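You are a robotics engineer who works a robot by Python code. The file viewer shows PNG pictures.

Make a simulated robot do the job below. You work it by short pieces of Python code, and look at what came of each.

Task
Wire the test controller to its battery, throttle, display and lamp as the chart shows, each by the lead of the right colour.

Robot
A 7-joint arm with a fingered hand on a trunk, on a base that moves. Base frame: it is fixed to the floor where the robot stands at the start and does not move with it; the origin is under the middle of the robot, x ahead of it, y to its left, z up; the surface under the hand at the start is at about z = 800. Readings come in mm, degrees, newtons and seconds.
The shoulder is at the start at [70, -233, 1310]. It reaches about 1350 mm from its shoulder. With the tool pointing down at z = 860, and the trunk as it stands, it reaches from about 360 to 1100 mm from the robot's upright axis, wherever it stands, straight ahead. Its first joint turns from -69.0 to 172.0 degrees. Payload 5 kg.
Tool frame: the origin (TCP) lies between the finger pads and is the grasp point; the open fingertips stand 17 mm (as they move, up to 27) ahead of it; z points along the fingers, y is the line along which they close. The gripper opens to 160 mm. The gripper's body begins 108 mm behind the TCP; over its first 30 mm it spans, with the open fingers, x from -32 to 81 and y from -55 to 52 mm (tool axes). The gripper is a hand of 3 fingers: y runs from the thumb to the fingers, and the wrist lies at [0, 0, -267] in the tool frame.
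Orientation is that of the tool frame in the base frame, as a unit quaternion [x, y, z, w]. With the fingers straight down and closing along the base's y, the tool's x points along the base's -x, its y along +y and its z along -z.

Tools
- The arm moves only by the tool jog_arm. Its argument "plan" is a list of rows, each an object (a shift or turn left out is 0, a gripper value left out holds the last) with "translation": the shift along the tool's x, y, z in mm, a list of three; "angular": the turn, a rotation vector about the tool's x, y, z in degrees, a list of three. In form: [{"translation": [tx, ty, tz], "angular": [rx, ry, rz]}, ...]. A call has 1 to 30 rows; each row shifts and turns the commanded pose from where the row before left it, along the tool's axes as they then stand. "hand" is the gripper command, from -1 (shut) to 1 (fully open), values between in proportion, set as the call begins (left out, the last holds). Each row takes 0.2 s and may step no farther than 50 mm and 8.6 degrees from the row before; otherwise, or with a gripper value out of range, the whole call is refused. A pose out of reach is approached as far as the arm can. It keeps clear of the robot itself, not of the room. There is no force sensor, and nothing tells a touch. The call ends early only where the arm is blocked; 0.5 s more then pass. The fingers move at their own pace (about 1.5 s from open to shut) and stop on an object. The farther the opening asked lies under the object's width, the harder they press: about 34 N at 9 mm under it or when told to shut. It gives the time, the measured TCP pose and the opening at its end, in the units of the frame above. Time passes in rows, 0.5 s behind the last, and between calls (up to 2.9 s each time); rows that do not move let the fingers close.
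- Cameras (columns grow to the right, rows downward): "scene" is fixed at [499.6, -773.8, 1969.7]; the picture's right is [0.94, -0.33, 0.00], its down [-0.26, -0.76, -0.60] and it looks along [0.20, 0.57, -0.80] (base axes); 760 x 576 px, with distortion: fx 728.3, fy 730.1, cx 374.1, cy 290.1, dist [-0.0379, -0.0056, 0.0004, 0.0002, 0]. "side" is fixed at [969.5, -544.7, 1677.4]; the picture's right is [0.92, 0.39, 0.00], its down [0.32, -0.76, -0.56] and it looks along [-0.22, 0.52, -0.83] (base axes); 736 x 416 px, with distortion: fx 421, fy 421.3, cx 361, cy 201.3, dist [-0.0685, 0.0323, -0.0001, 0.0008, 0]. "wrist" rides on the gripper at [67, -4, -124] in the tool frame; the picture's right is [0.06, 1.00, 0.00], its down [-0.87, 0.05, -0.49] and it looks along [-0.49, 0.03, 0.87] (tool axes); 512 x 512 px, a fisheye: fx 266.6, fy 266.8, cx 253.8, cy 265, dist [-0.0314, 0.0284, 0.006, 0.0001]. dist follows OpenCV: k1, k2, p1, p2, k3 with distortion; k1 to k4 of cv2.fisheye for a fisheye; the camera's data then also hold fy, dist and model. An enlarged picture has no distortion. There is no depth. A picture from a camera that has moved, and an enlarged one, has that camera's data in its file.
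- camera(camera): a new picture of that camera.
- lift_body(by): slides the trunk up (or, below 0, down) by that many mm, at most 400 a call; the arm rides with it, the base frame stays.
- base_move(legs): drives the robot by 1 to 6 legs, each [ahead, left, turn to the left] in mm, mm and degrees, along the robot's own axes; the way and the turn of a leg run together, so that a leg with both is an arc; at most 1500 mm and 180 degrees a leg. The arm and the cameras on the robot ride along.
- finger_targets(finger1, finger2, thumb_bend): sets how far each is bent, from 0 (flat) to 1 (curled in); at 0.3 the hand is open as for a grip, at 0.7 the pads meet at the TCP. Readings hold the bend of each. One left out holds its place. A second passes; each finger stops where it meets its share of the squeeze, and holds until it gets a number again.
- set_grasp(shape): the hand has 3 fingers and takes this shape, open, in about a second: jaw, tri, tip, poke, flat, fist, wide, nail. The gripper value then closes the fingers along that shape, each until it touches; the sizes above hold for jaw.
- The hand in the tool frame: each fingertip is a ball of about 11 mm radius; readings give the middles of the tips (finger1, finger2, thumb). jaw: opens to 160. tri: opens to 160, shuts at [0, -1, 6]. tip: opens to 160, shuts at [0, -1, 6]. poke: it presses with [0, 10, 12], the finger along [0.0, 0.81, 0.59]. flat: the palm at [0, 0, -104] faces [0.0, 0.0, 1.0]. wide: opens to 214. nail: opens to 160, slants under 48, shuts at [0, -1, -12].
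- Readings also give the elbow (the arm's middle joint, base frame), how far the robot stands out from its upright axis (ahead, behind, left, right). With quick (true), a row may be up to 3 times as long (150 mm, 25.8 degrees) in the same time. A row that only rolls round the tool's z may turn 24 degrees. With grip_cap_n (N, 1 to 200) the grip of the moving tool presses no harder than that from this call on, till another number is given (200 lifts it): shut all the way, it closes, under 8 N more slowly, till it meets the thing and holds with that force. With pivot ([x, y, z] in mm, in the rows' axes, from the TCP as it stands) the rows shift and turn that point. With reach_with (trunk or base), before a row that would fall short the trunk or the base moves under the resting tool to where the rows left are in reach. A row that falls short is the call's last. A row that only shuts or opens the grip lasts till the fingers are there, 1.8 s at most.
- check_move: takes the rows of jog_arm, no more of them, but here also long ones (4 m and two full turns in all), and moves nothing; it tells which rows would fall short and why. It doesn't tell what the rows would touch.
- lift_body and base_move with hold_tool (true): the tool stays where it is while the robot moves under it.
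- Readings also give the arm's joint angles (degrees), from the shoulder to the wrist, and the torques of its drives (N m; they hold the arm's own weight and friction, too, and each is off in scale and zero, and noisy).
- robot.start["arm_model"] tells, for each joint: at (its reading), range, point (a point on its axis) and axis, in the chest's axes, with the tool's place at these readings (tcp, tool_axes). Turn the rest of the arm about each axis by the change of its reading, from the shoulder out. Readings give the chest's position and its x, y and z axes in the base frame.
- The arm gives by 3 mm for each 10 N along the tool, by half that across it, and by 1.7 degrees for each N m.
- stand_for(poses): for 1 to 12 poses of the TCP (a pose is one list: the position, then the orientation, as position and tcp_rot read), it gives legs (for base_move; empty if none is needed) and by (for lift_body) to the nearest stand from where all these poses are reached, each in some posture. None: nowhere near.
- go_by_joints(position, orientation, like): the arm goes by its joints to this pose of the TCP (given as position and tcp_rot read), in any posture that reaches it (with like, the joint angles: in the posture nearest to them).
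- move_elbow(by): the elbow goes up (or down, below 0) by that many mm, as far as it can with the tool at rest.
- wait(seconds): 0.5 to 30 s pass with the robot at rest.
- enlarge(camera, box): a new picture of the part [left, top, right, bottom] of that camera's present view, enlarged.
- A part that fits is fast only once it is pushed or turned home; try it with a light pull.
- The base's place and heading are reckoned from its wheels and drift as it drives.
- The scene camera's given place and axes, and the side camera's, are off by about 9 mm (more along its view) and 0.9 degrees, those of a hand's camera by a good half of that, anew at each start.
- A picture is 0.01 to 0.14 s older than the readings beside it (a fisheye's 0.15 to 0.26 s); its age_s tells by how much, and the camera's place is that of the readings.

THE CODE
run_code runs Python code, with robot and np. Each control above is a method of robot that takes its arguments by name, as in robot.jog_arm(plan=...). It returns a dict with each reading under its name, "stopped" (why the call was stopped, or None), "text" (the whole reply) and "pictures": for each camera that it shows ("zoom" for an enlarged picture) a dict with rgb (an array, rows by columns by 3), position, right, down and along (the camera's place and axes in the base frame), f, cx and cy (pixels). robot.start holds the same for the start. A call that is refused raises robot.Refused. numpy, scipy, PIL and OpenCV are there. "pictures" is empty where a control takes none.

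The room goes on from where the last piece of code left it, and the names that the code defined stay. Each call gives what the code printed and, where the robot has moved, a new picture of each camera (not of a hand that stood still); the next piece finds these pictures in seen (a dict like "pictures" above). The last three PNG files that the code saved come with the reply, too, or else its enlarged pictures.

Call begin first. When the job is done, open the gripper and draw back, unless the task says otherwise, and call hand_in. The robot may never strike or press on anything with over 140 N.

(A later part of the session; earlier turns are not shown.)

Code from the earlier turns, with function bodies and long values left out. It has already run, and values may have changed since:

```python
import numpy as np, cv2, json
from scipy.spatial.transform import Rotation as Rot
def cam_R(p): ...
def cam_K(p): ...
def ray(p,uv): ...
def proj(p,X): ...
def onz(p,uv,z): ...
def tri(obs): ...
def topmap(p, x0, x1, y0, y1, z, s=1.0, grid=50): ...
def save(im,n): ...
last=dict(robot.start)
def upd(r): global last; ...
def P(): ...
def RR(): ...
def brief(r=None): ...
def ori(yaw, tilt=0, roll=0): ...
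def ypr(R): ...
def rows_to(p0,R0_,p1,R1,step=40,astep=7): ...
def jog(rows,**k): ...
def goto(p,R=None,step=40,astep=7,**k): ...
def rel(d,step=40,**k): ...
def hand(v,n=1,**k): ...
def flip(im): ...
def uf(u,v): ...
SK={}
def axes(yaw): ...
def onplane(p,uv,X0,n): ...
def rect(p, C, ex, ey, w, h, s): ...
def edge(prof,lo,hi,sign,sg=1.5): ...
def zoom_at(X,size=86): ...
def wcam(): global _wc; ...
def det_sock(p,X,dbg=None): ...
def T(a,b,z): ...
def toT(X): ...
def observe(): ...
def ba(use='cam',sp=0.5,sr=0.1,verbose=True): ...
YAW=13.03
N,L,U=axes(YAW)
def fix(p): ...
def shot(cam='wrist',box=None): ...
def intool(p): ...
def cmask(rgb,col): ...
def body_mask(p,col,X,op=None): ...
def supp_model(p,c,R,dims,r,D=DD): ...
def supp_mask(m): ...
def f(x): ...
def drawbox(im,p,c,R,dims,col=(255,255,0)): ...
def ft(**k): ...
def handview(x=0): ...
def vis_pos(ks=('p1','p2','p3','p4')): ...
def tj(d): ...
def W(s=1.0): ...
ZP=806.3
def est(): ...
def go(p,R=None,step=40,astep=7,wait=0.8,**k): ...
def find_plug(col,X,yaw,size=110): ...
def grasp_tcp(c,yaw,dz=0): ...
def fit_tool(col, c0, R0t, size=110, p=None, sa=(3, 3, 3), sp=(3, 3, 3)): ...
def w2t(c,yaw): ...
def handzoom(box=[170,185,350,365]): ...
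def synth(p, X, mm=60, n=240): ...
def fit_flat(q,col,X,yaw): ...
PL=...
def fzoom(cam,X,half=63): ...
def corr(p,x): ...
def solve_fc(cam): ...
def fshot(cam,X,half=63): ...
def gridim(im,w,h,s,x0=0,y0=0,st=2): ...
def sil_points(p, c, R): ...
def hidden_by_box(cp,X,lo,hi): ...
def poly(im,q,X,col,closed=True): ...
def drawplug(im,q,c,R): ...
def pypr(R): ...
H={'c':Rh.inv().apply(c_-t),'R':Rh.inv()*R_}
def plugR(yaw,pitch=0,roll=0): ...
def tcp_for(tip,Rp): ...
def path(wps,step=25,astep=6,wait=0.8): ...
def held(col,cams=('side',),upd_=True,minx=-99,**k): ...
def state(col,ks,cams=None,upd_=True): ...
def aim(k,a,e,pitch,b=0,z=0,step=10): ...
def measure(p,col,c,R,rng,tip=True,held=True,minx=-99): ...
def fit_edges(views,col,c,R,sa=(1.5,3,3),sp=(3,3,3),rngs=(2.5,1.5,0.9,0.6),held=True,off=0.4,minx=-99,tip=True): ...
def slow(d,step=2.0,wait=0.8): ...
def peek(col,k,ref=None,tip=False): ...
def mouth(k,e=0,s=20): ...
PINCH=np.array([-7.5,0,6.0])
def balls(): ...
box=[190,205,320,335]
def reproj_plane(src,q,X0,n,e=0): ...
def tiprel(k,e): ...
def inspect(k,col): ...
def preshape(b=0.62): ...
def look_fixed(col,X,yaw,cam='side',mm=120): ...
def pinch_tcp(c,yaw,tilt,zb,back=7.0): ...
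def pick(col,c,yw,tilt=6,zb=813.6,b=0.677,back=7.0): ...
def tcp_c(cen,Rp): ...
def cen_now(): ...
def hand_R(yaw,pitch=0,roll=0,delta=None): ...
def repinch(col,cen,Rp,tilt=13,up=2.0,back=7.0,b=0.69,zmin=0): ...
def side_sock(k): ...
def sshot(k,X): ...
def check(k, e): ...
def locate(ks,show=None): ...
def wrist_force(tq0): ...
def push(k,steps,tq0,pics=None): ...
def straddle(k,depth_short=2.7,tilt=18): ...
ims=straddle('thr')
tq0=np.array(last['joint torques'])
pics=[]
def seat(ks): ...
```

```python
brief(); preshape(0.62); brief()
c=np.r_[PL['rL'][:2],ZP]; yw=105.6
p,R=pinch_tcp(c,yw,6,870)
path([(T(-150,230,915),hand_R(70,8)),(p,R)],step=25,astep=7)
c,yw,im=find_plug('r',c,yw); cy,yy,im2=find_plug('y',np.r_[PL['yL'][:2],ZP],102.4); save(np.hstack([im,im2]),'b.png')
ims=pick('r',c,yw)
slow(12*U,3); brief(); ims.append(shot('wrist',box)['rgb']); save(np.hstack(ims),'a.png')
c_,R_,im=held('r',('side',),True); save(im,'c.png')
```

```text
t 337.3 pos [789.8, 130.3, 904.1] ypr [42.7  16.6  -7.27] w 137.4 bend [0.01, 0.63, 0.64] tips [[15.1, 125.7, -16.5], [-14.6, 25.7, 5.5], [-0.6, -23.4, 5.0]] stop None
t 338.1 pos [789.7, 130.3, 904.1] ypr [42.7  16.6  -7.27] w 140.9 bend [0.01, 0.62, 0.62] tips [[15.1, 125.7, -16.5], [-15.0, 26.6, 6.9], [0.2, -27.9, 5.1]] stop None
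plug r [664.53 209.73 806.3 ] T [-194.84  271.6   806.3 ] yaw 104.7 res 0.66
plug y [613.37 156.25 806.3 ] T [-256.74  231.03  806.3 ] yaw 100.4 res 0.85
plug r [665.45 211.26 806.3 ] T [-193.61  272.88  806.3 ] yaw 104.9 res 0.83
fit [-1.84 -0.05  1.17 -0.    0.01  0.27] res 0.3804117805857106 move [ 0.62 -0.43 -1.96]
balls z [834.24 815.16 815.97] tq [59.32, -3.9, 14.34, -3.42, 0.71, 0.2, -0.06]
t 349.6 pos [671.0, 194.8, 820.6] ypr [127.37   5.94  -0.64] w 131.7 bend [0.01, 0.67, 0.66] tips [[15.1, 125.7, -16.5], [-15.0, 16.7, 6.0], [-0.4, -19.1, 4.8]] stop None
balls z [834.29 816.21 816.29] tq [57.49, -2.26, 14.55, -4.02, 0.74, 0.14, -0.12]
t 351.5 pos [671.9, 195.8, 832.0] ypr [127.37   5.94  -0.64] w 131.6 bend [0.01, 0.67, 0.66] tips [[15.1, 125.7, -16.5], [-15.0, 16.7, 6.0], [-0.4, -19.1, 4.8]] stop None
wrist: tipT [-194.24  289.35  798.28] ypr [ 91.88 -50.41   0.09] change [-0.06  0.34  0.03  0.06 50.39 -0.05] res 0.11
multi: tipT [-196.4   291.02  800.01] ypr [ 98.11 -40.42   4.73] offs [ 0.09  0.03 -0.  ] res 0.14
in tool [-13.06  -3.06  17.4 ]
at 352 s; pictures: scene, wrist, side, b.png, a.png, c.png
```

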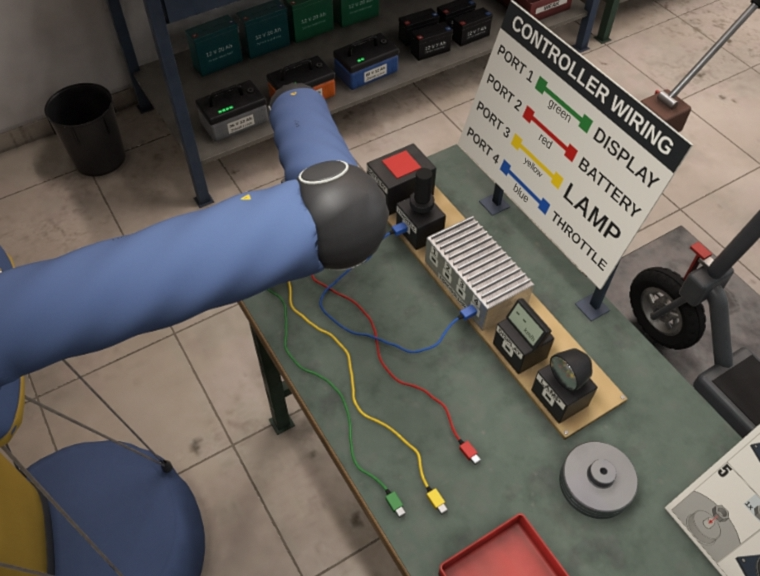

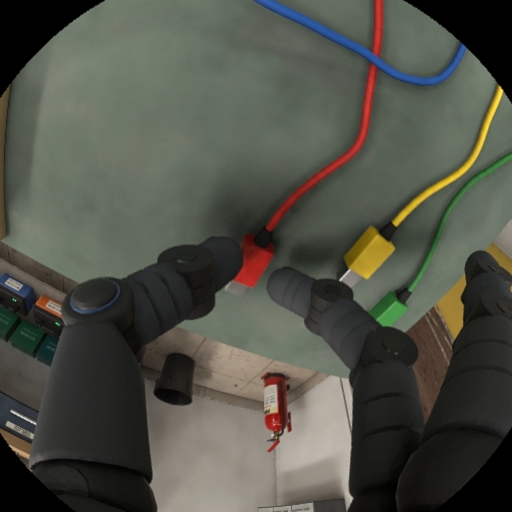

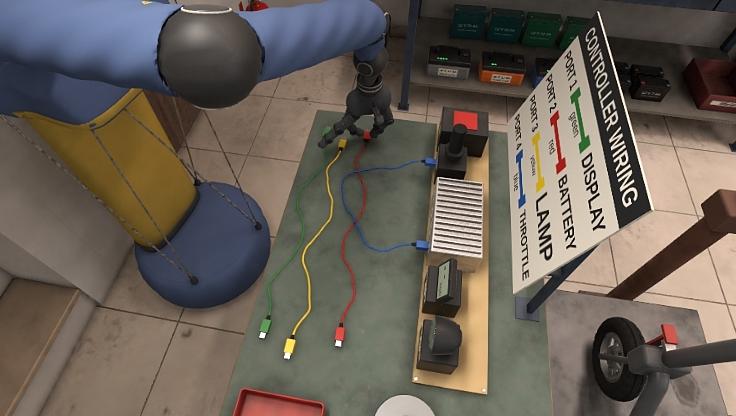

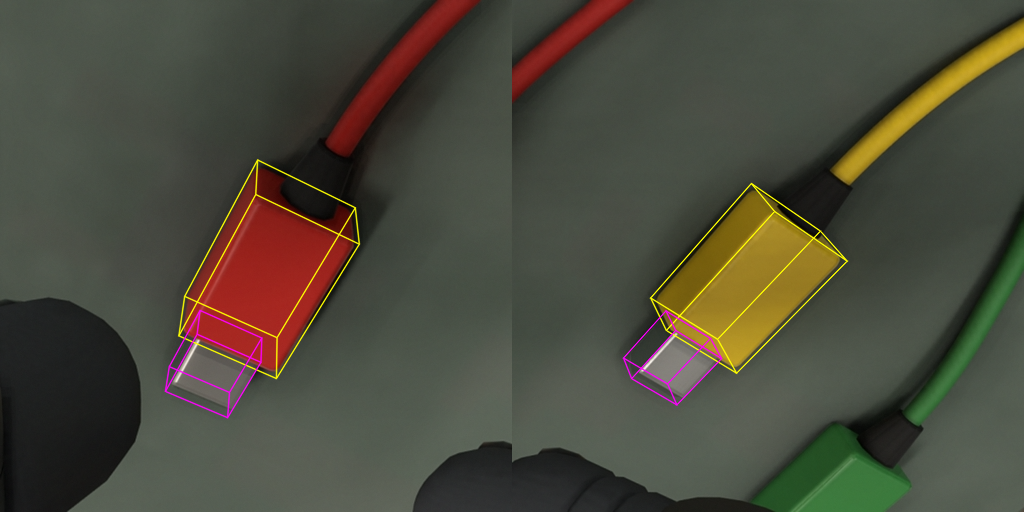

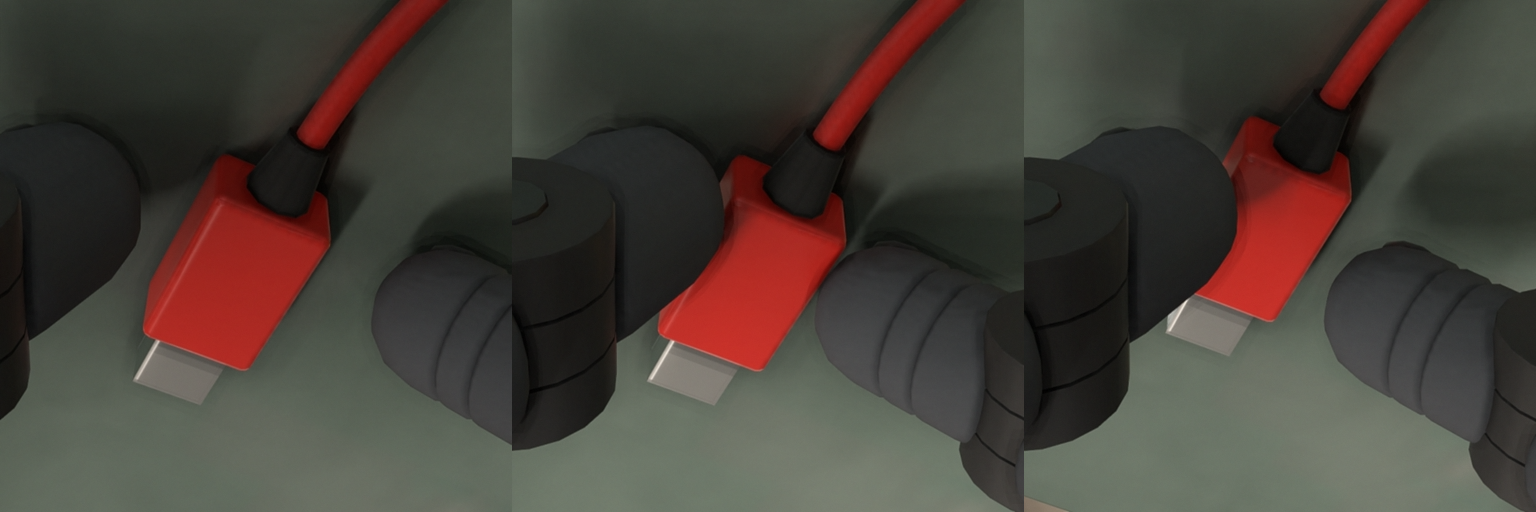

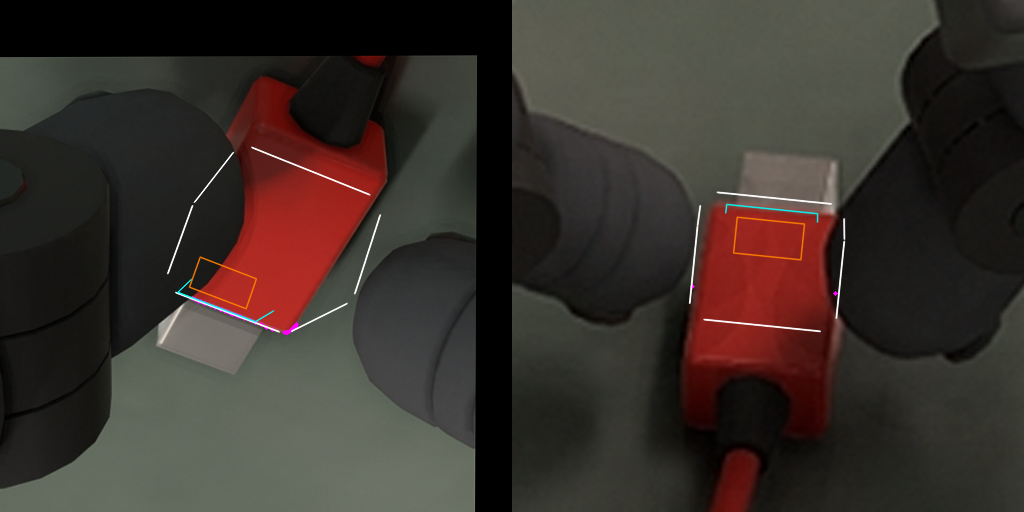

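```python
def pick(col,c,yw,tilt=6,zb=813.2,b=0.68,back=7.0,first=22):
    p,R=pinch_tcp(c,yw,tilt,zb+first,back); go(p,R,step=12)
    c,yw,im=find_plug(col,c,yw); p,R=pinch_tcp(c,yw,tilt,zb+4,back); go(p,R,step=6)
    c,yw,im=find_plug(col,c,yw); p,R=pinch_tcp(c,yw,tilt,zb,back); slow(p-est()[0],2)
    zz=balls()[1:,2].mean(); print('balls z',balls()[:,2],'tq',last['joint torques'])
    if zz>814.6: slow(-0.8*U); print('balls z',balls()[:,2])
    ims=[shot('wrist',box)['rgb']]
    c,yw,im=find_plug(col,c,yw)
    ft(finger2=0.65,thumb_bend=0.65); ft(finger2=b,thumb_bend=b); W(0.5); brief(); ims.append(shot('wrist',box)['rgb']); print('balls z',balls()[:,2],'tq',last['joint torques'])
    c1,R1=w2t(c,yw); tips=np.array(last['fingertips']); c1[1]=(tips[1,1]+tips[2,1])/2-2.0; H.update(c=c1,R=R1)
    return ims
preshape(0.62)
ims=pick('r',c,yw,first=14)
slow(12*U,3); brief(); ims.append(shot('wrist',box)['rgb']); save(np.hstack(ims),'a.png')
c_,R_,im=held('r',('side',),True); save(im,'c.png')
```

```text
plug r [664.91 210.6  806.3 ] T [-194.28  272.36  806.3 ] yaw 104.8 res 1.38
plug r [665.18 210.15 806.3 ] T [-194.12  271.86  806.3 ] yaw 105.1 res 0.97
balls z [831.5  814.18 815.06] tq [58.21, -2.04, 14.39, -4.83, 0.9, -0.01, -0.19]
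balls z [830.75 813.72 813.95]
plug r [664.67 210.07 806.3 ] T [-194.63  271.9   806.3 ] yaw 105.1 res 0.74
t 361.5 pos [672.4, 196.6, 820.7] ypr [128.03   6.55  -1.4 ] w 132.9 bend [0.01, 0.68, 0.68] tips [[15.1, 125.7, -16.5], [-15.3, 13.9, 6.6], [0.4, -18.6, 6.8]] stop None
balls z [832.12 815.41 814.19] tq [52.1, -2.75, 7.74, -2.47, -0.84, 1.03, 0.08]
t 363.6 pos [671.1, 196.2, 830.2] ypr [127.88   6.66  -0.57] w 131.8 bend [0.01, 0.68, 0.69] tips [[15.1, 125.7, -16.5], [-14.8, 15.0, 7.5], [-0.7, -17.9, 7.4]] stop None
wrist: tipT [-192.77  296.4   816.45] ypr [88.16  0.14 -2.88] change [-2.75  0.65  0.07 -3.57 -0.32 -4.  ] res 0.13
multi: tipT [-192.78  296.62  816.31] ypr [87.89  0.68 -3.18] offs [-0.98  0.35  0.58] res 0.20
in tool [-11.33  -2.67  15.93]
at 364 s; pictures: scene, wrist, side, a.png, c.png
```

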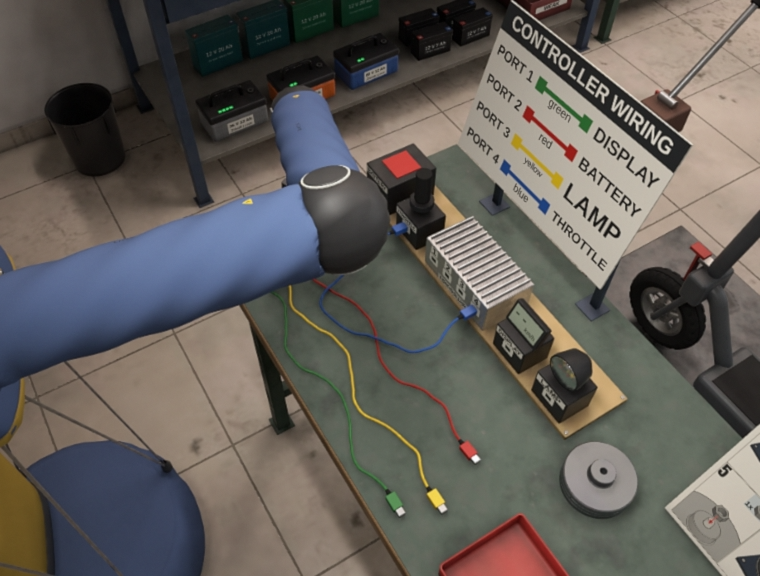

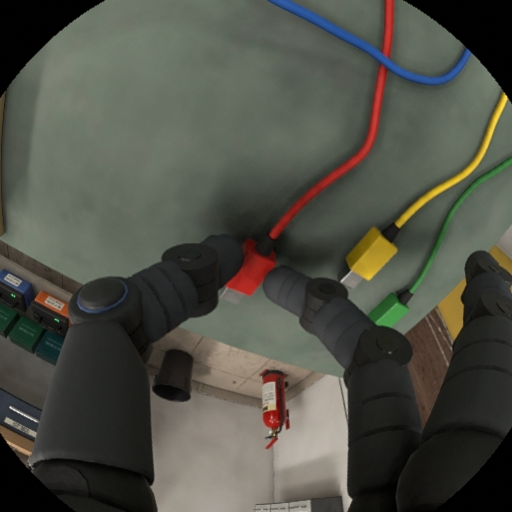

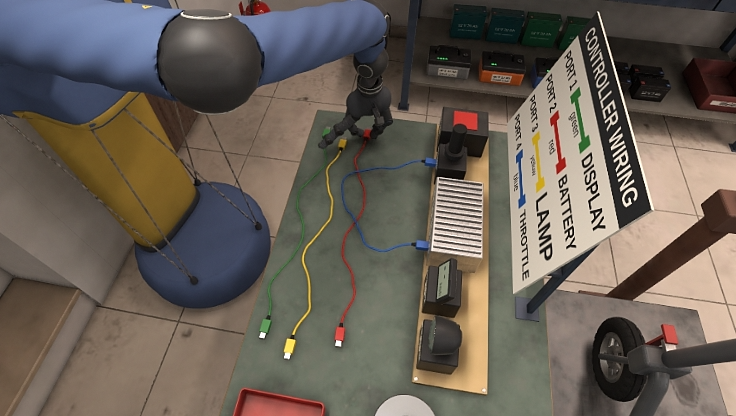

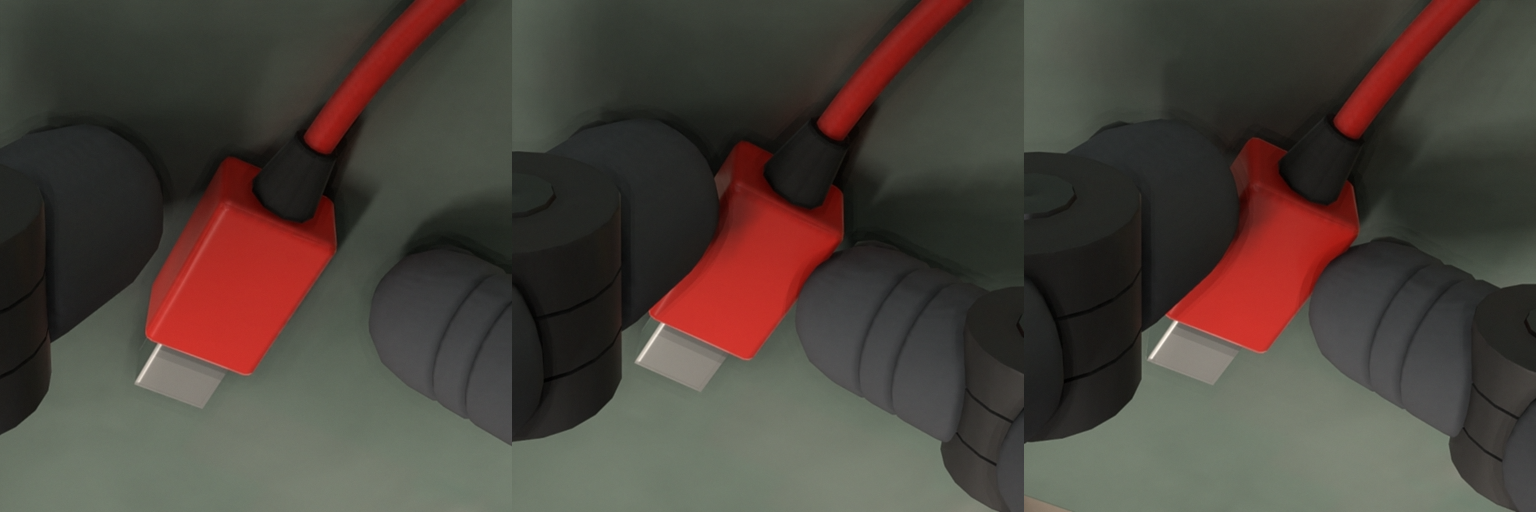

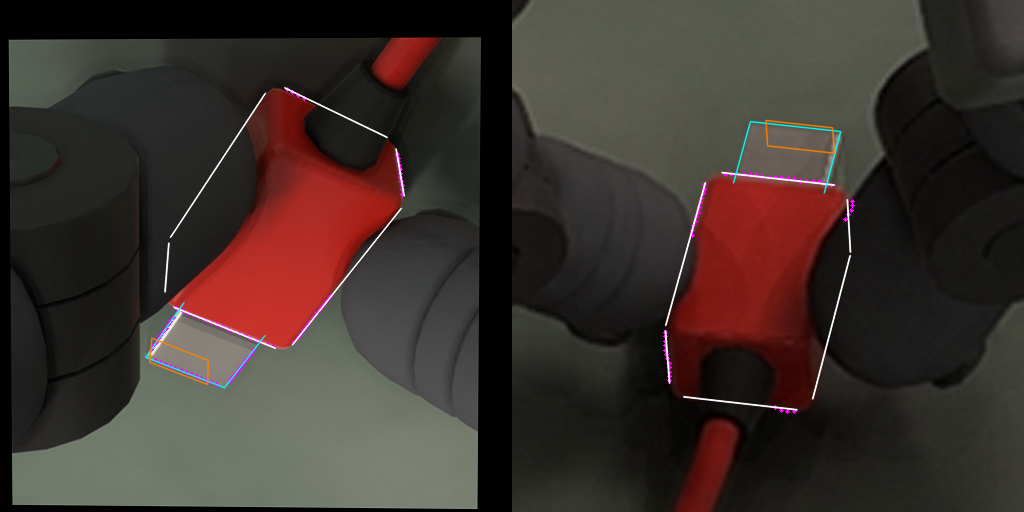

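```python
def stack(col,cy,yy,lift=16):
    f=axes(yy)[0]; tgt=cy-1.0*f+[0,0,13]
    slow(lift*U,5,0.5)
    p,R=tcp_c(tgt+[0,0,14],plugR(yy)); go(p,R,step=10,astep=4)
    p,R=tcp_c(tgt+[0,0,4],plugR(yy)); go(p,R,step=4)
    ims=[shot('wrist',box)['rgb']]
    d=tgt-cen_now(); d[:2]*=0.6; slow(d,1.5); print('at',cen_now()-tgt,last['joint torques']); ims.append(shot('wrist',box)['rgb'])
    return tgt,ims
def release_on(col,tgt,yy):
    tips=np.array(last['fingertips']); b2=0.7-(tips[1,1]+3.5-11.3)/197; b3=0.7-(-tips[2,1]+3.5-12.5)/197
    ft(finger2=float(b2),thumb_bend=float(b3)); W(0.5); brief()
    z=zoom_at(tgt+5*axes(yy)[0],110)
    c_,R_,x,im,res=fit_edges([z],col,tgt,plugR(yy),sa=(1,1,3),sp=(2,2,0.4),held=False); print(c_-tgt,pypr(R_),res)
    return c_,R_,im
cy=(cy+np.r_[PL['yL'][:2],ZP])/2; yy=101.4
tgt,ims=stack('r',cy,yy); ims.append(synth(fshot('side',tgt),tgt,70,512)['rgb']); save(np.hstack(ims),'a.png')
```

```text
at [ 0.6  -0.21 -0.48] [57.94, -2.97, 14.59, -4.58, 0.79, 0.32, 0.08]
at 372 s; pictures: scene, wrist, side, a.png
```

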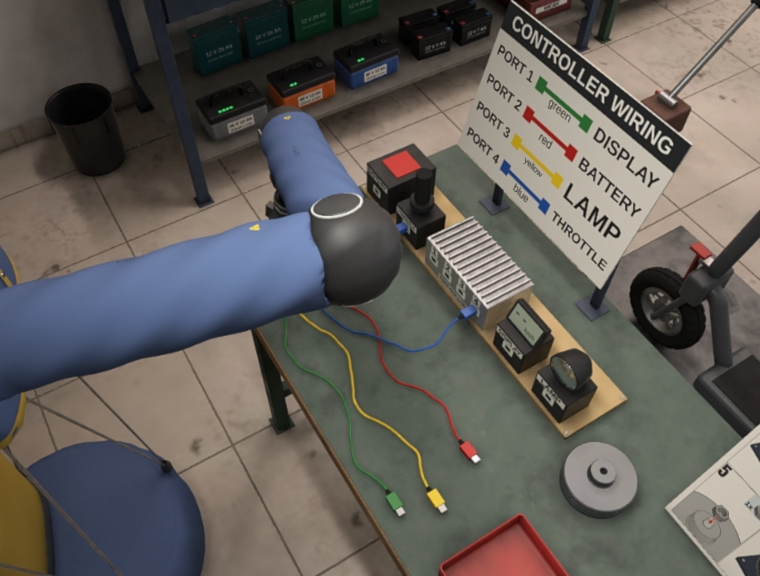

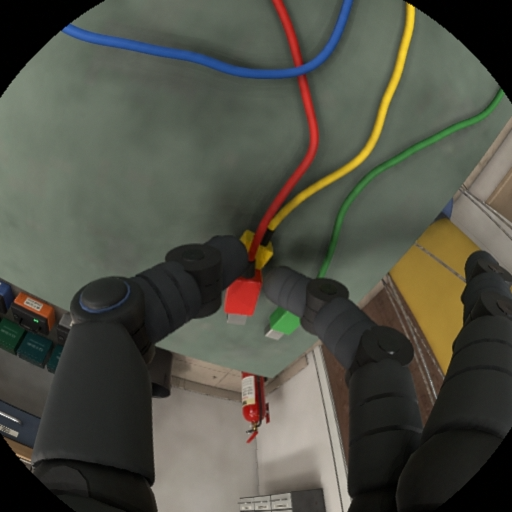

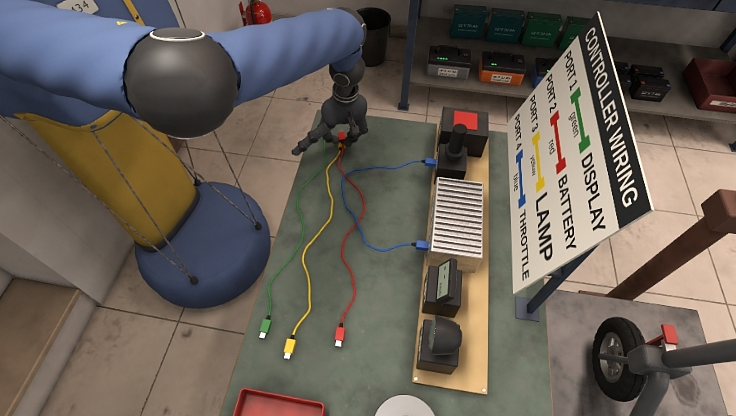

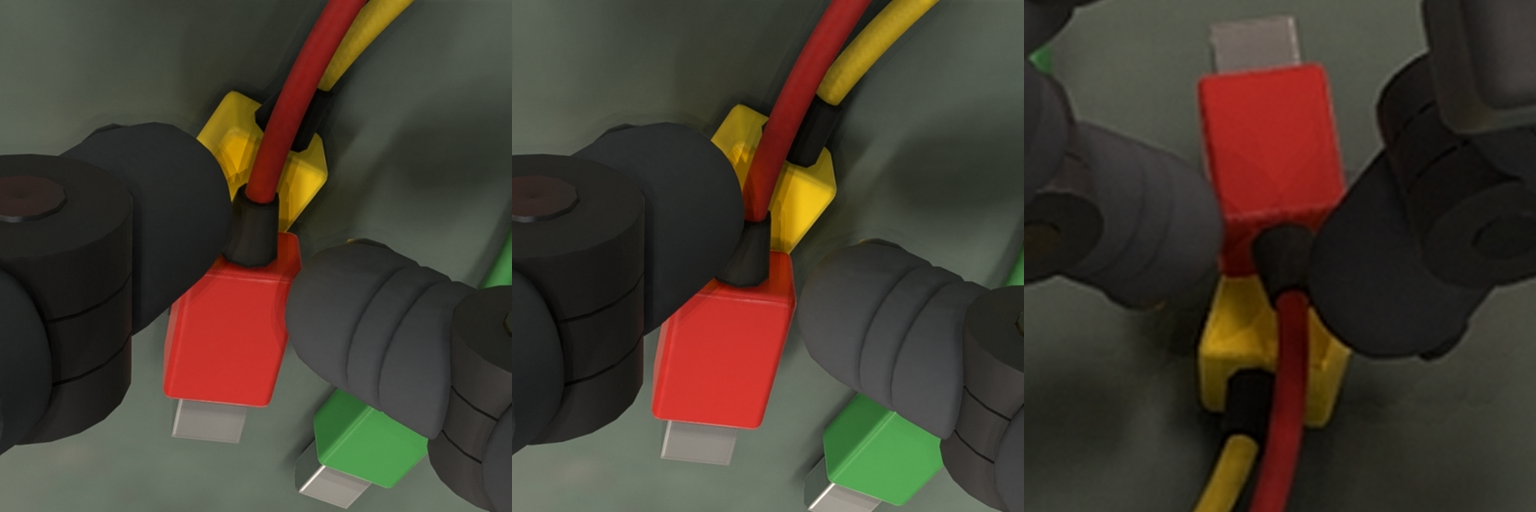

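```python
vs=fshot('side',tgt); vs['position']=vs['position']+np.array([-1.0,0.35,0.6])
vw=shot('wrist',[190,230,310,350])
def cent(p,col,X):
    m=body_mask(p,col,X); ys,xs=np.nonzero(m); return (xs.mean(),ys.mean())
g=tgt+16*axes(yy)[0]
X,er=tri([(vw,cent(vw,'r',g)),(vs,cent(vs,'r',g))]); print(toT(X),X-tgt,er)
c_,R_,x,im,res=fit_edges([vw,vs],'r',onz(vw,cent(vw,'r',g),818),plugR(yy+25,-3),sa=(5,8,8),sp=(3,3,3),held=False,rngs=(3,2.5,2,1.5,1,0.6)); print(c_-tgt,c_[2],pypr(R_),x,res); save(im,'a.png'); print(toT(balls()),toT(c_))
```

```text
[-256.74  228.67  818.38] [-0.71 -1.77 -0.92] [array([  37.7, -112.9]), array([  3.2, -35.5])]
[-7.6  15.16  0.27] 819.569572319473 [120.66   1.35   0.16] [-4.48 -1.02  1.34  0.24 -4.35 -5.73  0.25  0.06  0.    0.8   0.05 -0.15] 0.22948167227756108
[[-356.51  147.56  852.99]
 [-272.    224.77  828.67]
 [-236.82  224.72  826.29]] [-259.64  246.72  819.57]
at 372 s; pictures: a.png
```

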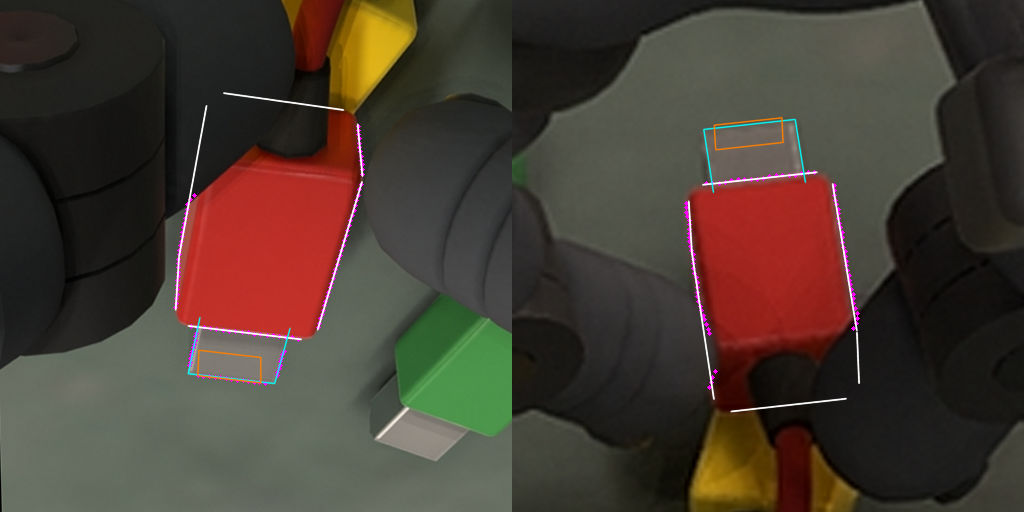

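```python
cen,Rp=c_.copy(),R_
ft(finger2=0.64,thumb_bend=0.64); W(0.5); brief()
vs=fshot('side',tgt); vs['position']=vs['position']+np.array([-0.3,0.35,0.5]); vw=shot('wrist',[190,230,310,350])
c_,R_,x,im,res=fit_edges([vw,vs],'r',cen,Rp,sa=(3,5,5),sp=(3,3,2),held=False); print(c_-cen,c_[2],pypr(R_),res); save(im,'a.png')
```

```text
t 373.3 pos [621.1, 143.4, 832.4] ypr [128.13   7.82   2.53] w 137.1 bend [0.01, 0.64, 0.65] tips [[15.1, 125.7, -16.5], [-15.7, 22.1, 6.7], [0.5, -23.9, 4.7]] stop None
[ 0.38 -0.45  0.33] 819.8996587466581 [120.66   1.89   0.57] 0.24450775201028524
at 373 s; pictures: scene, wrist, side, a.png
```

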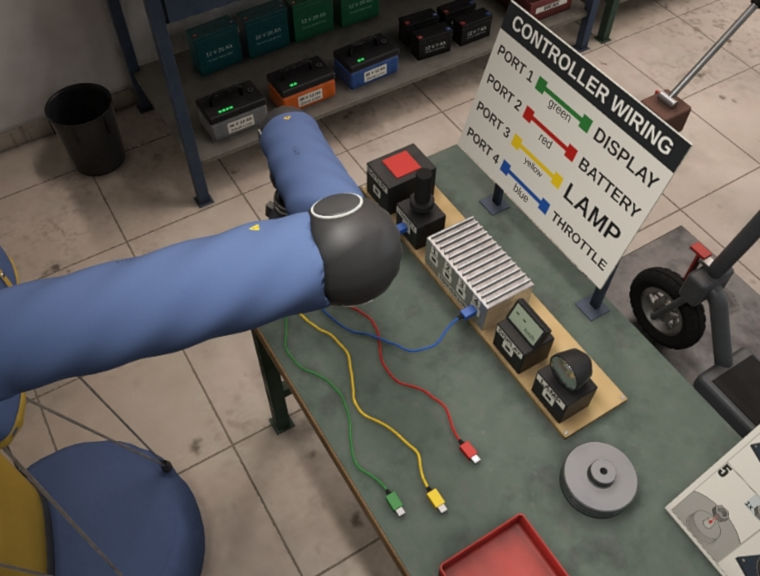

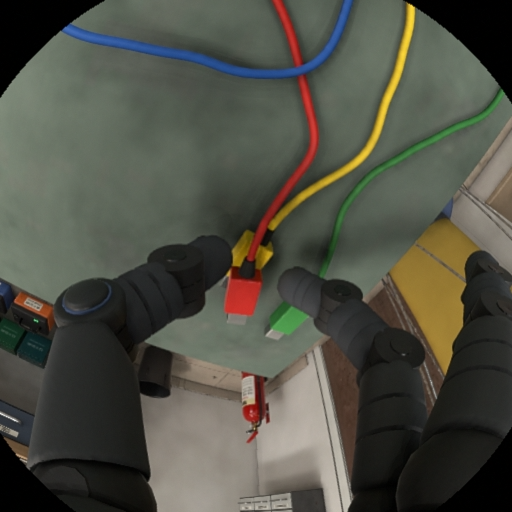

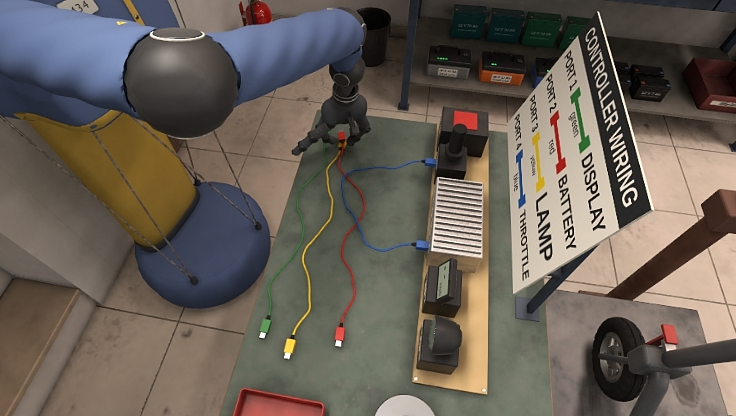

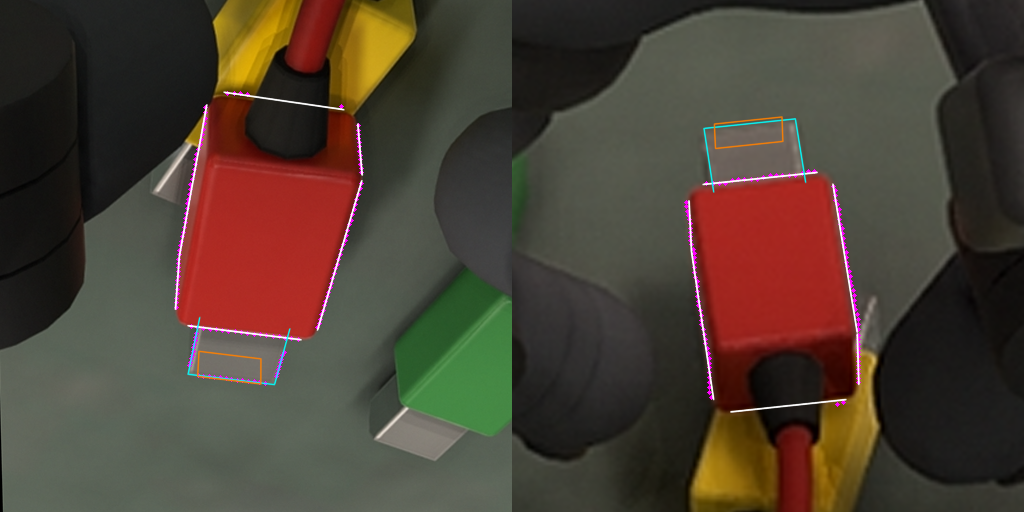

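```python
def repinch(col,cen,Rp,tilt=15,up=1.8,back=7.5,b=0.69,zmin=0,delta=21.7,rise=0):
    ft(finger2=0.62,thumb_bend=0.62)
    if rise: slow(rise*U,3,0.5)
    yw,pi,_=pypr(Rp); R=hand_R(yw,tilt,0,delta); pc=cen+Rp.apply([-back,-0.5,up]); pc[2]=max(pc[2],zmin); off=Rp.inv().apply(pc-cen)
    if rise: go(pc-R.apply(PINCH)+[0,0,rise+5],R,step=5,astep=3,wait=0.5)
    go(pc-R.apply(PINCH)+[0,0,2],R,step=3,astep=2.5)
    z=zoom_at(cen+Rp.apply([5,0,0]),110)
    c_,R_,x,im,res=fit_edges([z],col,cen,Rp,sa=(0.7,0.7,3),sp=(2,2,0.4),held=False); print('refit',x[:6],res)
    t,Rh=est(); d=c_+Rp.apply(off)-(t+Rh.apply(PINCH)); print('move',d); slow(d,1.5)
    t,Rh=est(); H.update(c=Rh.inv().apply(c_-t),R=Rh.inv()*R_*Rot.from_euler('z',-4,degrees=True))
    ims=[im]
    ft(finger2=0.655,thumb_bend=0.655); ims.append(shot('wrist',box)['rgb'])
    ft(finger2=b,thumb_bend=b); W(0.8); brief(); ims.append(shot('wrist',box)['rgb']); print('balls-axis',balls()[1:,2]-(c_+Rp.apply([-back,0,0]))[2],last['joint torques'])
    return ims
c_[2]=819.4
ims=repinch('r',c_,plugR(pypr(R_)[0],0.7),rise=8); save(np.hstack(ims),'a.png')
slow(10*U,2.5); brief()
c_,R_,im=held('r',('side',),True); save(im,'b.png')
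```

```text
refit [ 0.95  0.75  0.23  0.13 -1.04 -0.15] 0.10810312231308285
move [-0.74  0.3  -3.04]
t 384.3 pos [617.4, 159.3, 823.4] ypr [142.97  14.4   -3.92] w 127.6 bend [0.01, 0.67, 0.69] tips [[15.1, 125.7, -16.5], [-15.0, 16.4, 7.3], [0.2, -14.0, 5.0]] stop None
balls-axis [-0.44 -0.02] [57.15, -1.8, 13.25, -1.98, 0.97, 0.34, -0.18]
t 386.2 pos [615.7, 159.1, 835.4] ypr [143.06  14.36  -3.83] w 127.5 bend [0.01, 0.67, 0.69] tips [[15.1, 125.7, -16.5], [-15.0, 16.4, 7.3], [0.2, -14.0, 5.0]] stop None
wrist: tipT [-266.72  270.52  831.  ] ypr [101.04   0.01  -2.25] change [-1.79  1.   -0.46 -2.54  1.72 -2.44] res 0.16
multi: tipT [-266.56  270.4   831.18] ypr [100.92   0.08  -2.66] offs [-0.34 -0.16 -0.06] res 0.25
in tool [-13.41  -0.34   7.73]
at 386 s; pictures: scene, wrist, side, a.png, b.png
```

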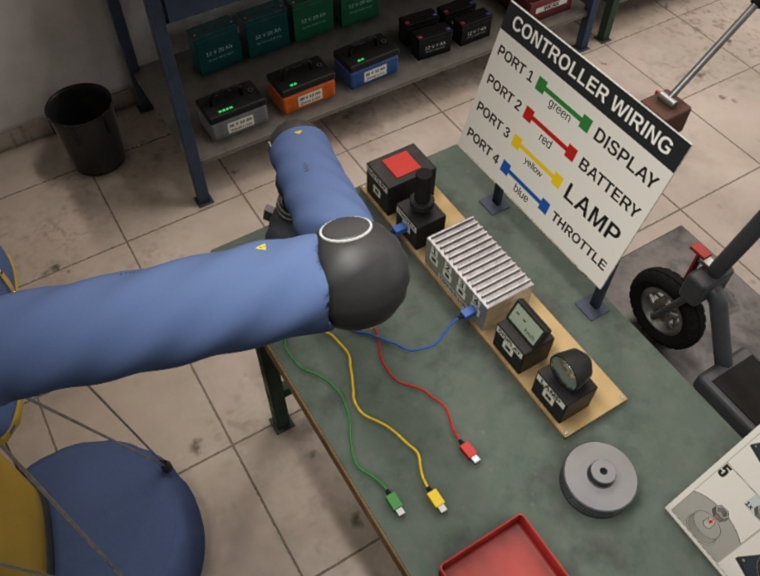

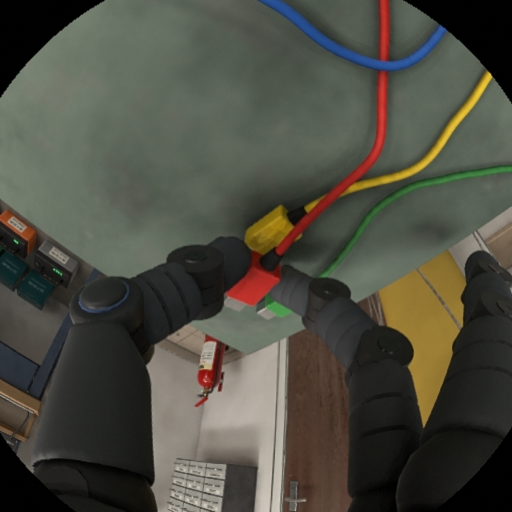

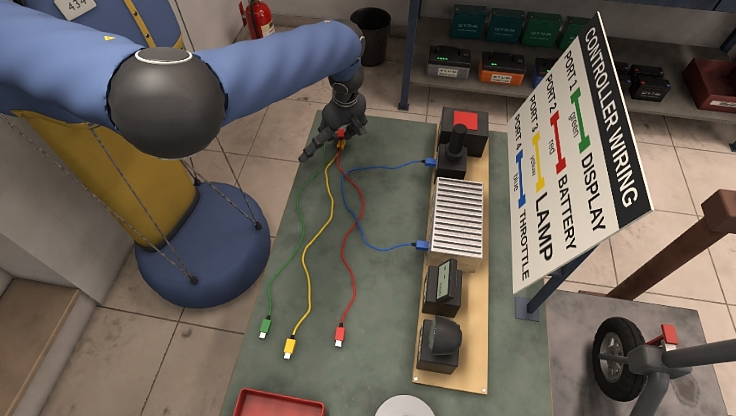

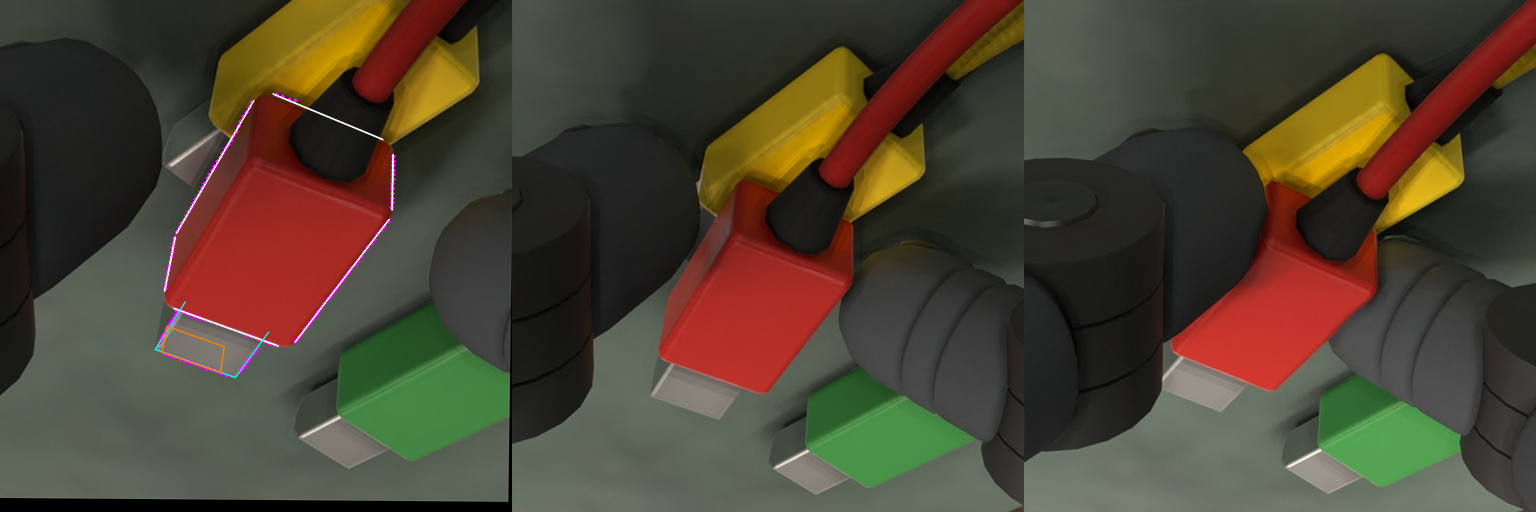

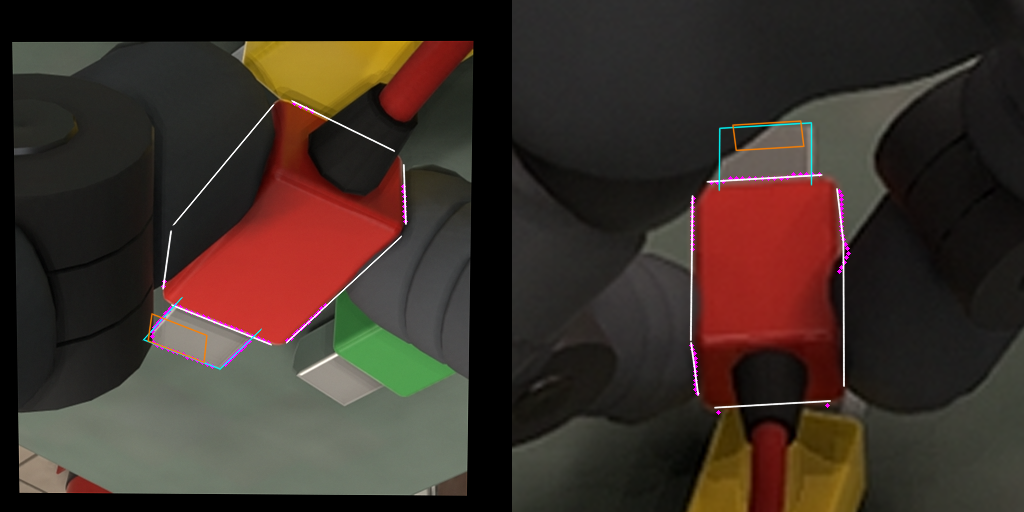

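```python
slow(18*U,6,0.5)
path([tcp_for(T(-200,295,852),plugR(65)),tcp_for(T(-110,287,852),plugR(YAW)),tcp_for(SK['bat']-26*N,plugR(YAW))],step=14); brief(); print(last['joint angles'])
c_,R_,im=held('r',None,False); dbg=[]; e=locate(['bat'],dbg); print(e); save(np.hstack([im,check('bat',e)]),'a.png'); save(dbg[0],'b.png')
```

```text
t 393.9 pos [788.9, 244.6, 852.8] ypr [41.41 15.57 -1.1 ] w 127.5 bend [0.01, 0.67, 0.69] tips [[15.1, 125.7, -16.5], [-15.0, 16.4, 7.3], [0.2, -14.0, 5.0]] stop None
[88.4, 2.5, -103.0, 84.7, -65.7, -11.7, 39.8]
wrist: tipT [-25.61 284.28 850.11] ypr [-0.52  1.37  0.1 ] change [ 0.53  0.53 -0.31 -0.14 -1.5  -0.58] res 0.42
   bat ok hole -0.42 -1.38 bezel -0.28 -1.43
[-0.32 -0.67 -1.05]
tip rel [-27.03  -1.23  -1.25] [ 0.07 -0.13  0.23]
at 394 s; pictures: scene, wrist, side, a.png, b.png
```

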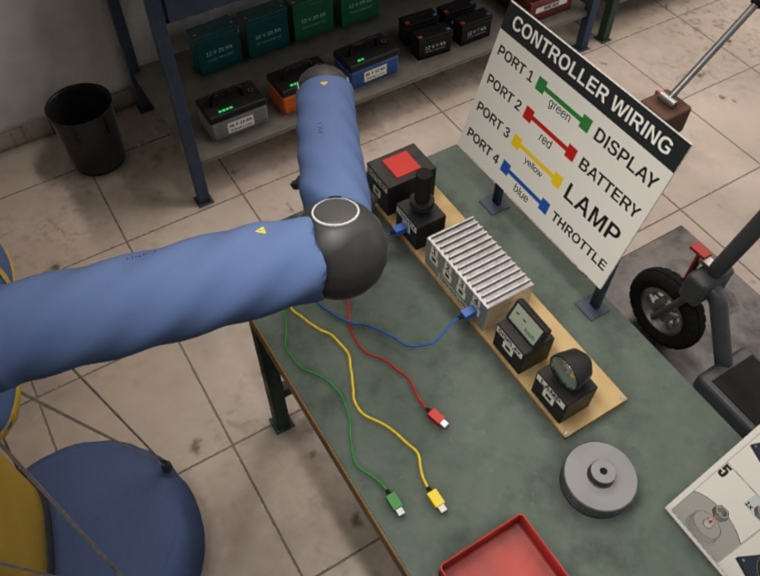

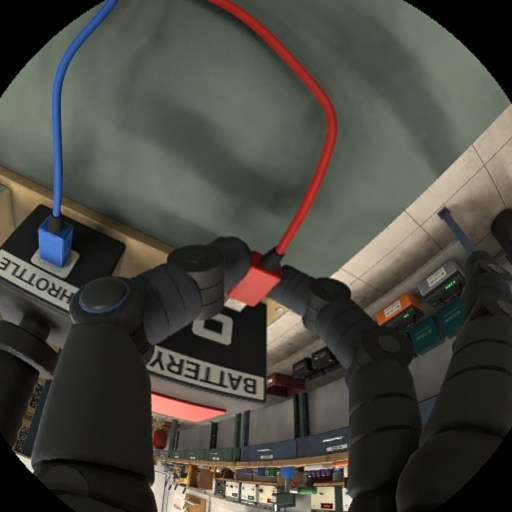

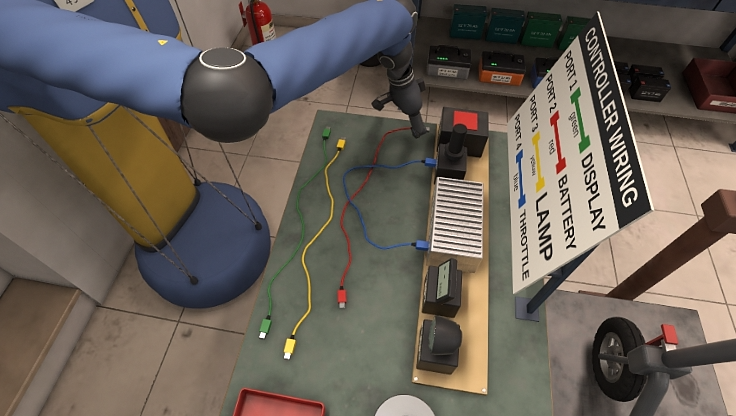

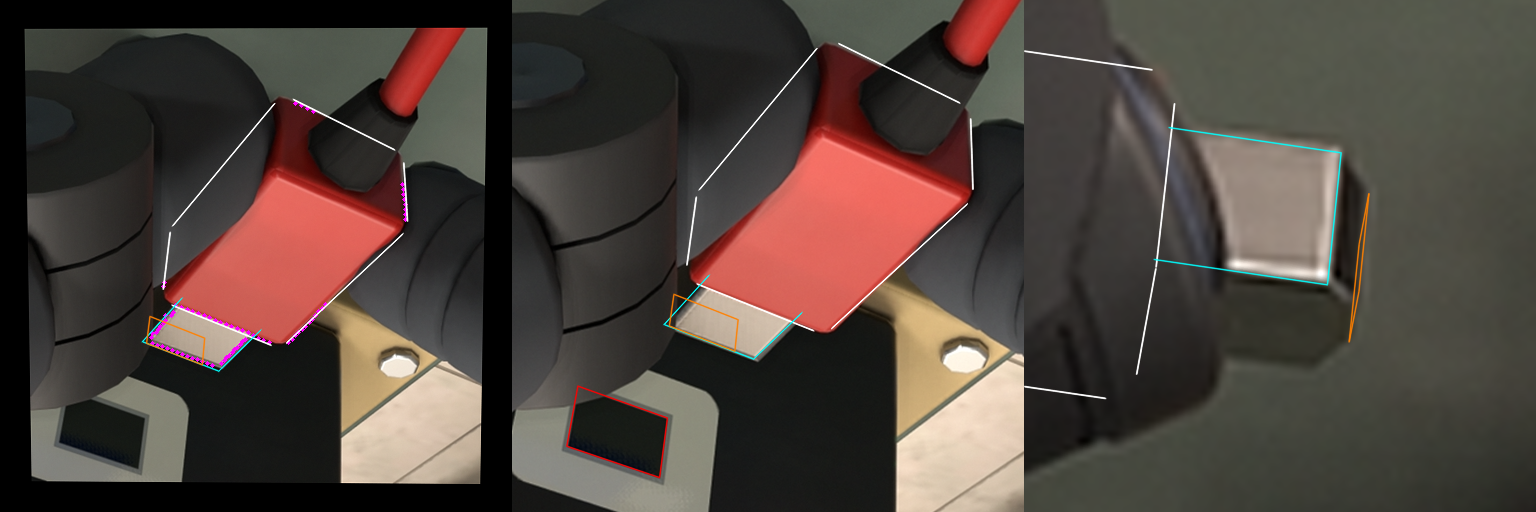

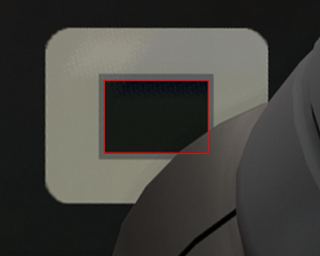

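```python
def approach(k,to=-4.5):
    for it in range(2):
        e=locate([k]); r,_=tiprel(k,e); a=(-12 if it==0 else to)
        d=(a-r[0])*N-r[1]*L-r[2]*U; print('rel',r); slow(d,3)
    e=locate([k]); im=check(k,e); r,_=tiprel(k,e)
    return r,im
def insert(k,r,fmax=12.5):
    d=-r[1]*L-r[2]*U
    slow((-0.5-r[0])*N+0.7*d,2); tq0=np.array(last['joint torques']); pics=[]; fm=0
    for i in range(11):
        push(k,[2.5 if i<3 else 1.8],tq0,pics); F=wrist_force(tq0); a=tiprel(k,0)[0][0]
        if F>fmax or (F<fm-3 and fm>6) or a>13.5: break
        if i<2 and F>7: print('early resistance'); break
        fm=max(fm,F)
    return tq0,pics
r,im=approach('bat'); save(im,'a.png')
if abs(r[1])<1.3 and abs(r[2])<1.3:
    tq0,pics=insert('bat',r); save(np.hstack([pics[0],pics[len(pics)//2],pics[-1]]),'b.png'); save(mouth('bat'),'c.png')
```

```text
bat ok hole -0.42 -1.38 bezel -0.28 -1.43
rel [-27.03  -1.23  -1.25]
   bat ok hole -0.31 -0.55 bezel -0.20 -0.64
rel [-11.98  -0.06  -0.11]
   bat ok hole 0.05 -0.97 bezel 0.19 -1.05
tip rel [-4.53  0.24 -0.11] [ 0.04 -0.16  0.17]
step 2.5 tip(nominal) [ 0.97 -1.1   1.66] F~2.9 tq [2.08, -0.33, -0.09] tips [[-15.2, 17.0, 7.4], [0.2, -14.0, 5.0]]
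step 2.5 tip(nominal) [ 3.02 -0.55  0.42] F~4.2 tq [2.21, -0.74, 0.07] tips [[-15.2, 17.0, 7.4], [0.2, -14.0, 5.0]]
step 2.5 tip(nominal) [ 5.41 -0.79  1.51] F~5.7 tq [2.58, -0.96, -0.04] tips [[-15.2, 17.0, 7.4], [1.0, -14.1, 3.2]]
step 1.8 tip(nominal) [8.08 0.42 0.96] F~4.8 tq [2.48, -0.69, 0.02] tips [[-15.2, 17.0, 7.4], [0.1, -15.1, 5.5]]
step 1.8 tip(nominal) [8.65 0.03 1.37] F~6.1 tq [2.44, -1.23, -0.19] tips [[-14.8, 15.8, 6.2], [0.4, -16.5, 6.5]]
step 1.8 tip(nominal) [10.45 -0.77  1.81] F~3.8 tq [2.11, -0.69, 0.09] tips [[-15.5, 16.1, 8.2], [-0.5, -15.1, 3.6]]
step 1.8 tip(nominal) [12.8  -0.25  1.29] F~6.1 tq [2.43, -1.24, -0.12] tips [[-15.1, 15.8, 6.6], [-0.2, -16.4, 6.2]]
step 1.8 tip(nominal) [14.76  0.06  2.32] F~6.8 tq [2.58, -1.37, -0.13] tips [[-14.7, 16.6, 7.5], [0.8, -15.3, 4.8]]
at 412 s; pictures: scene, wrist, side, a.png, b.png, c.png
```

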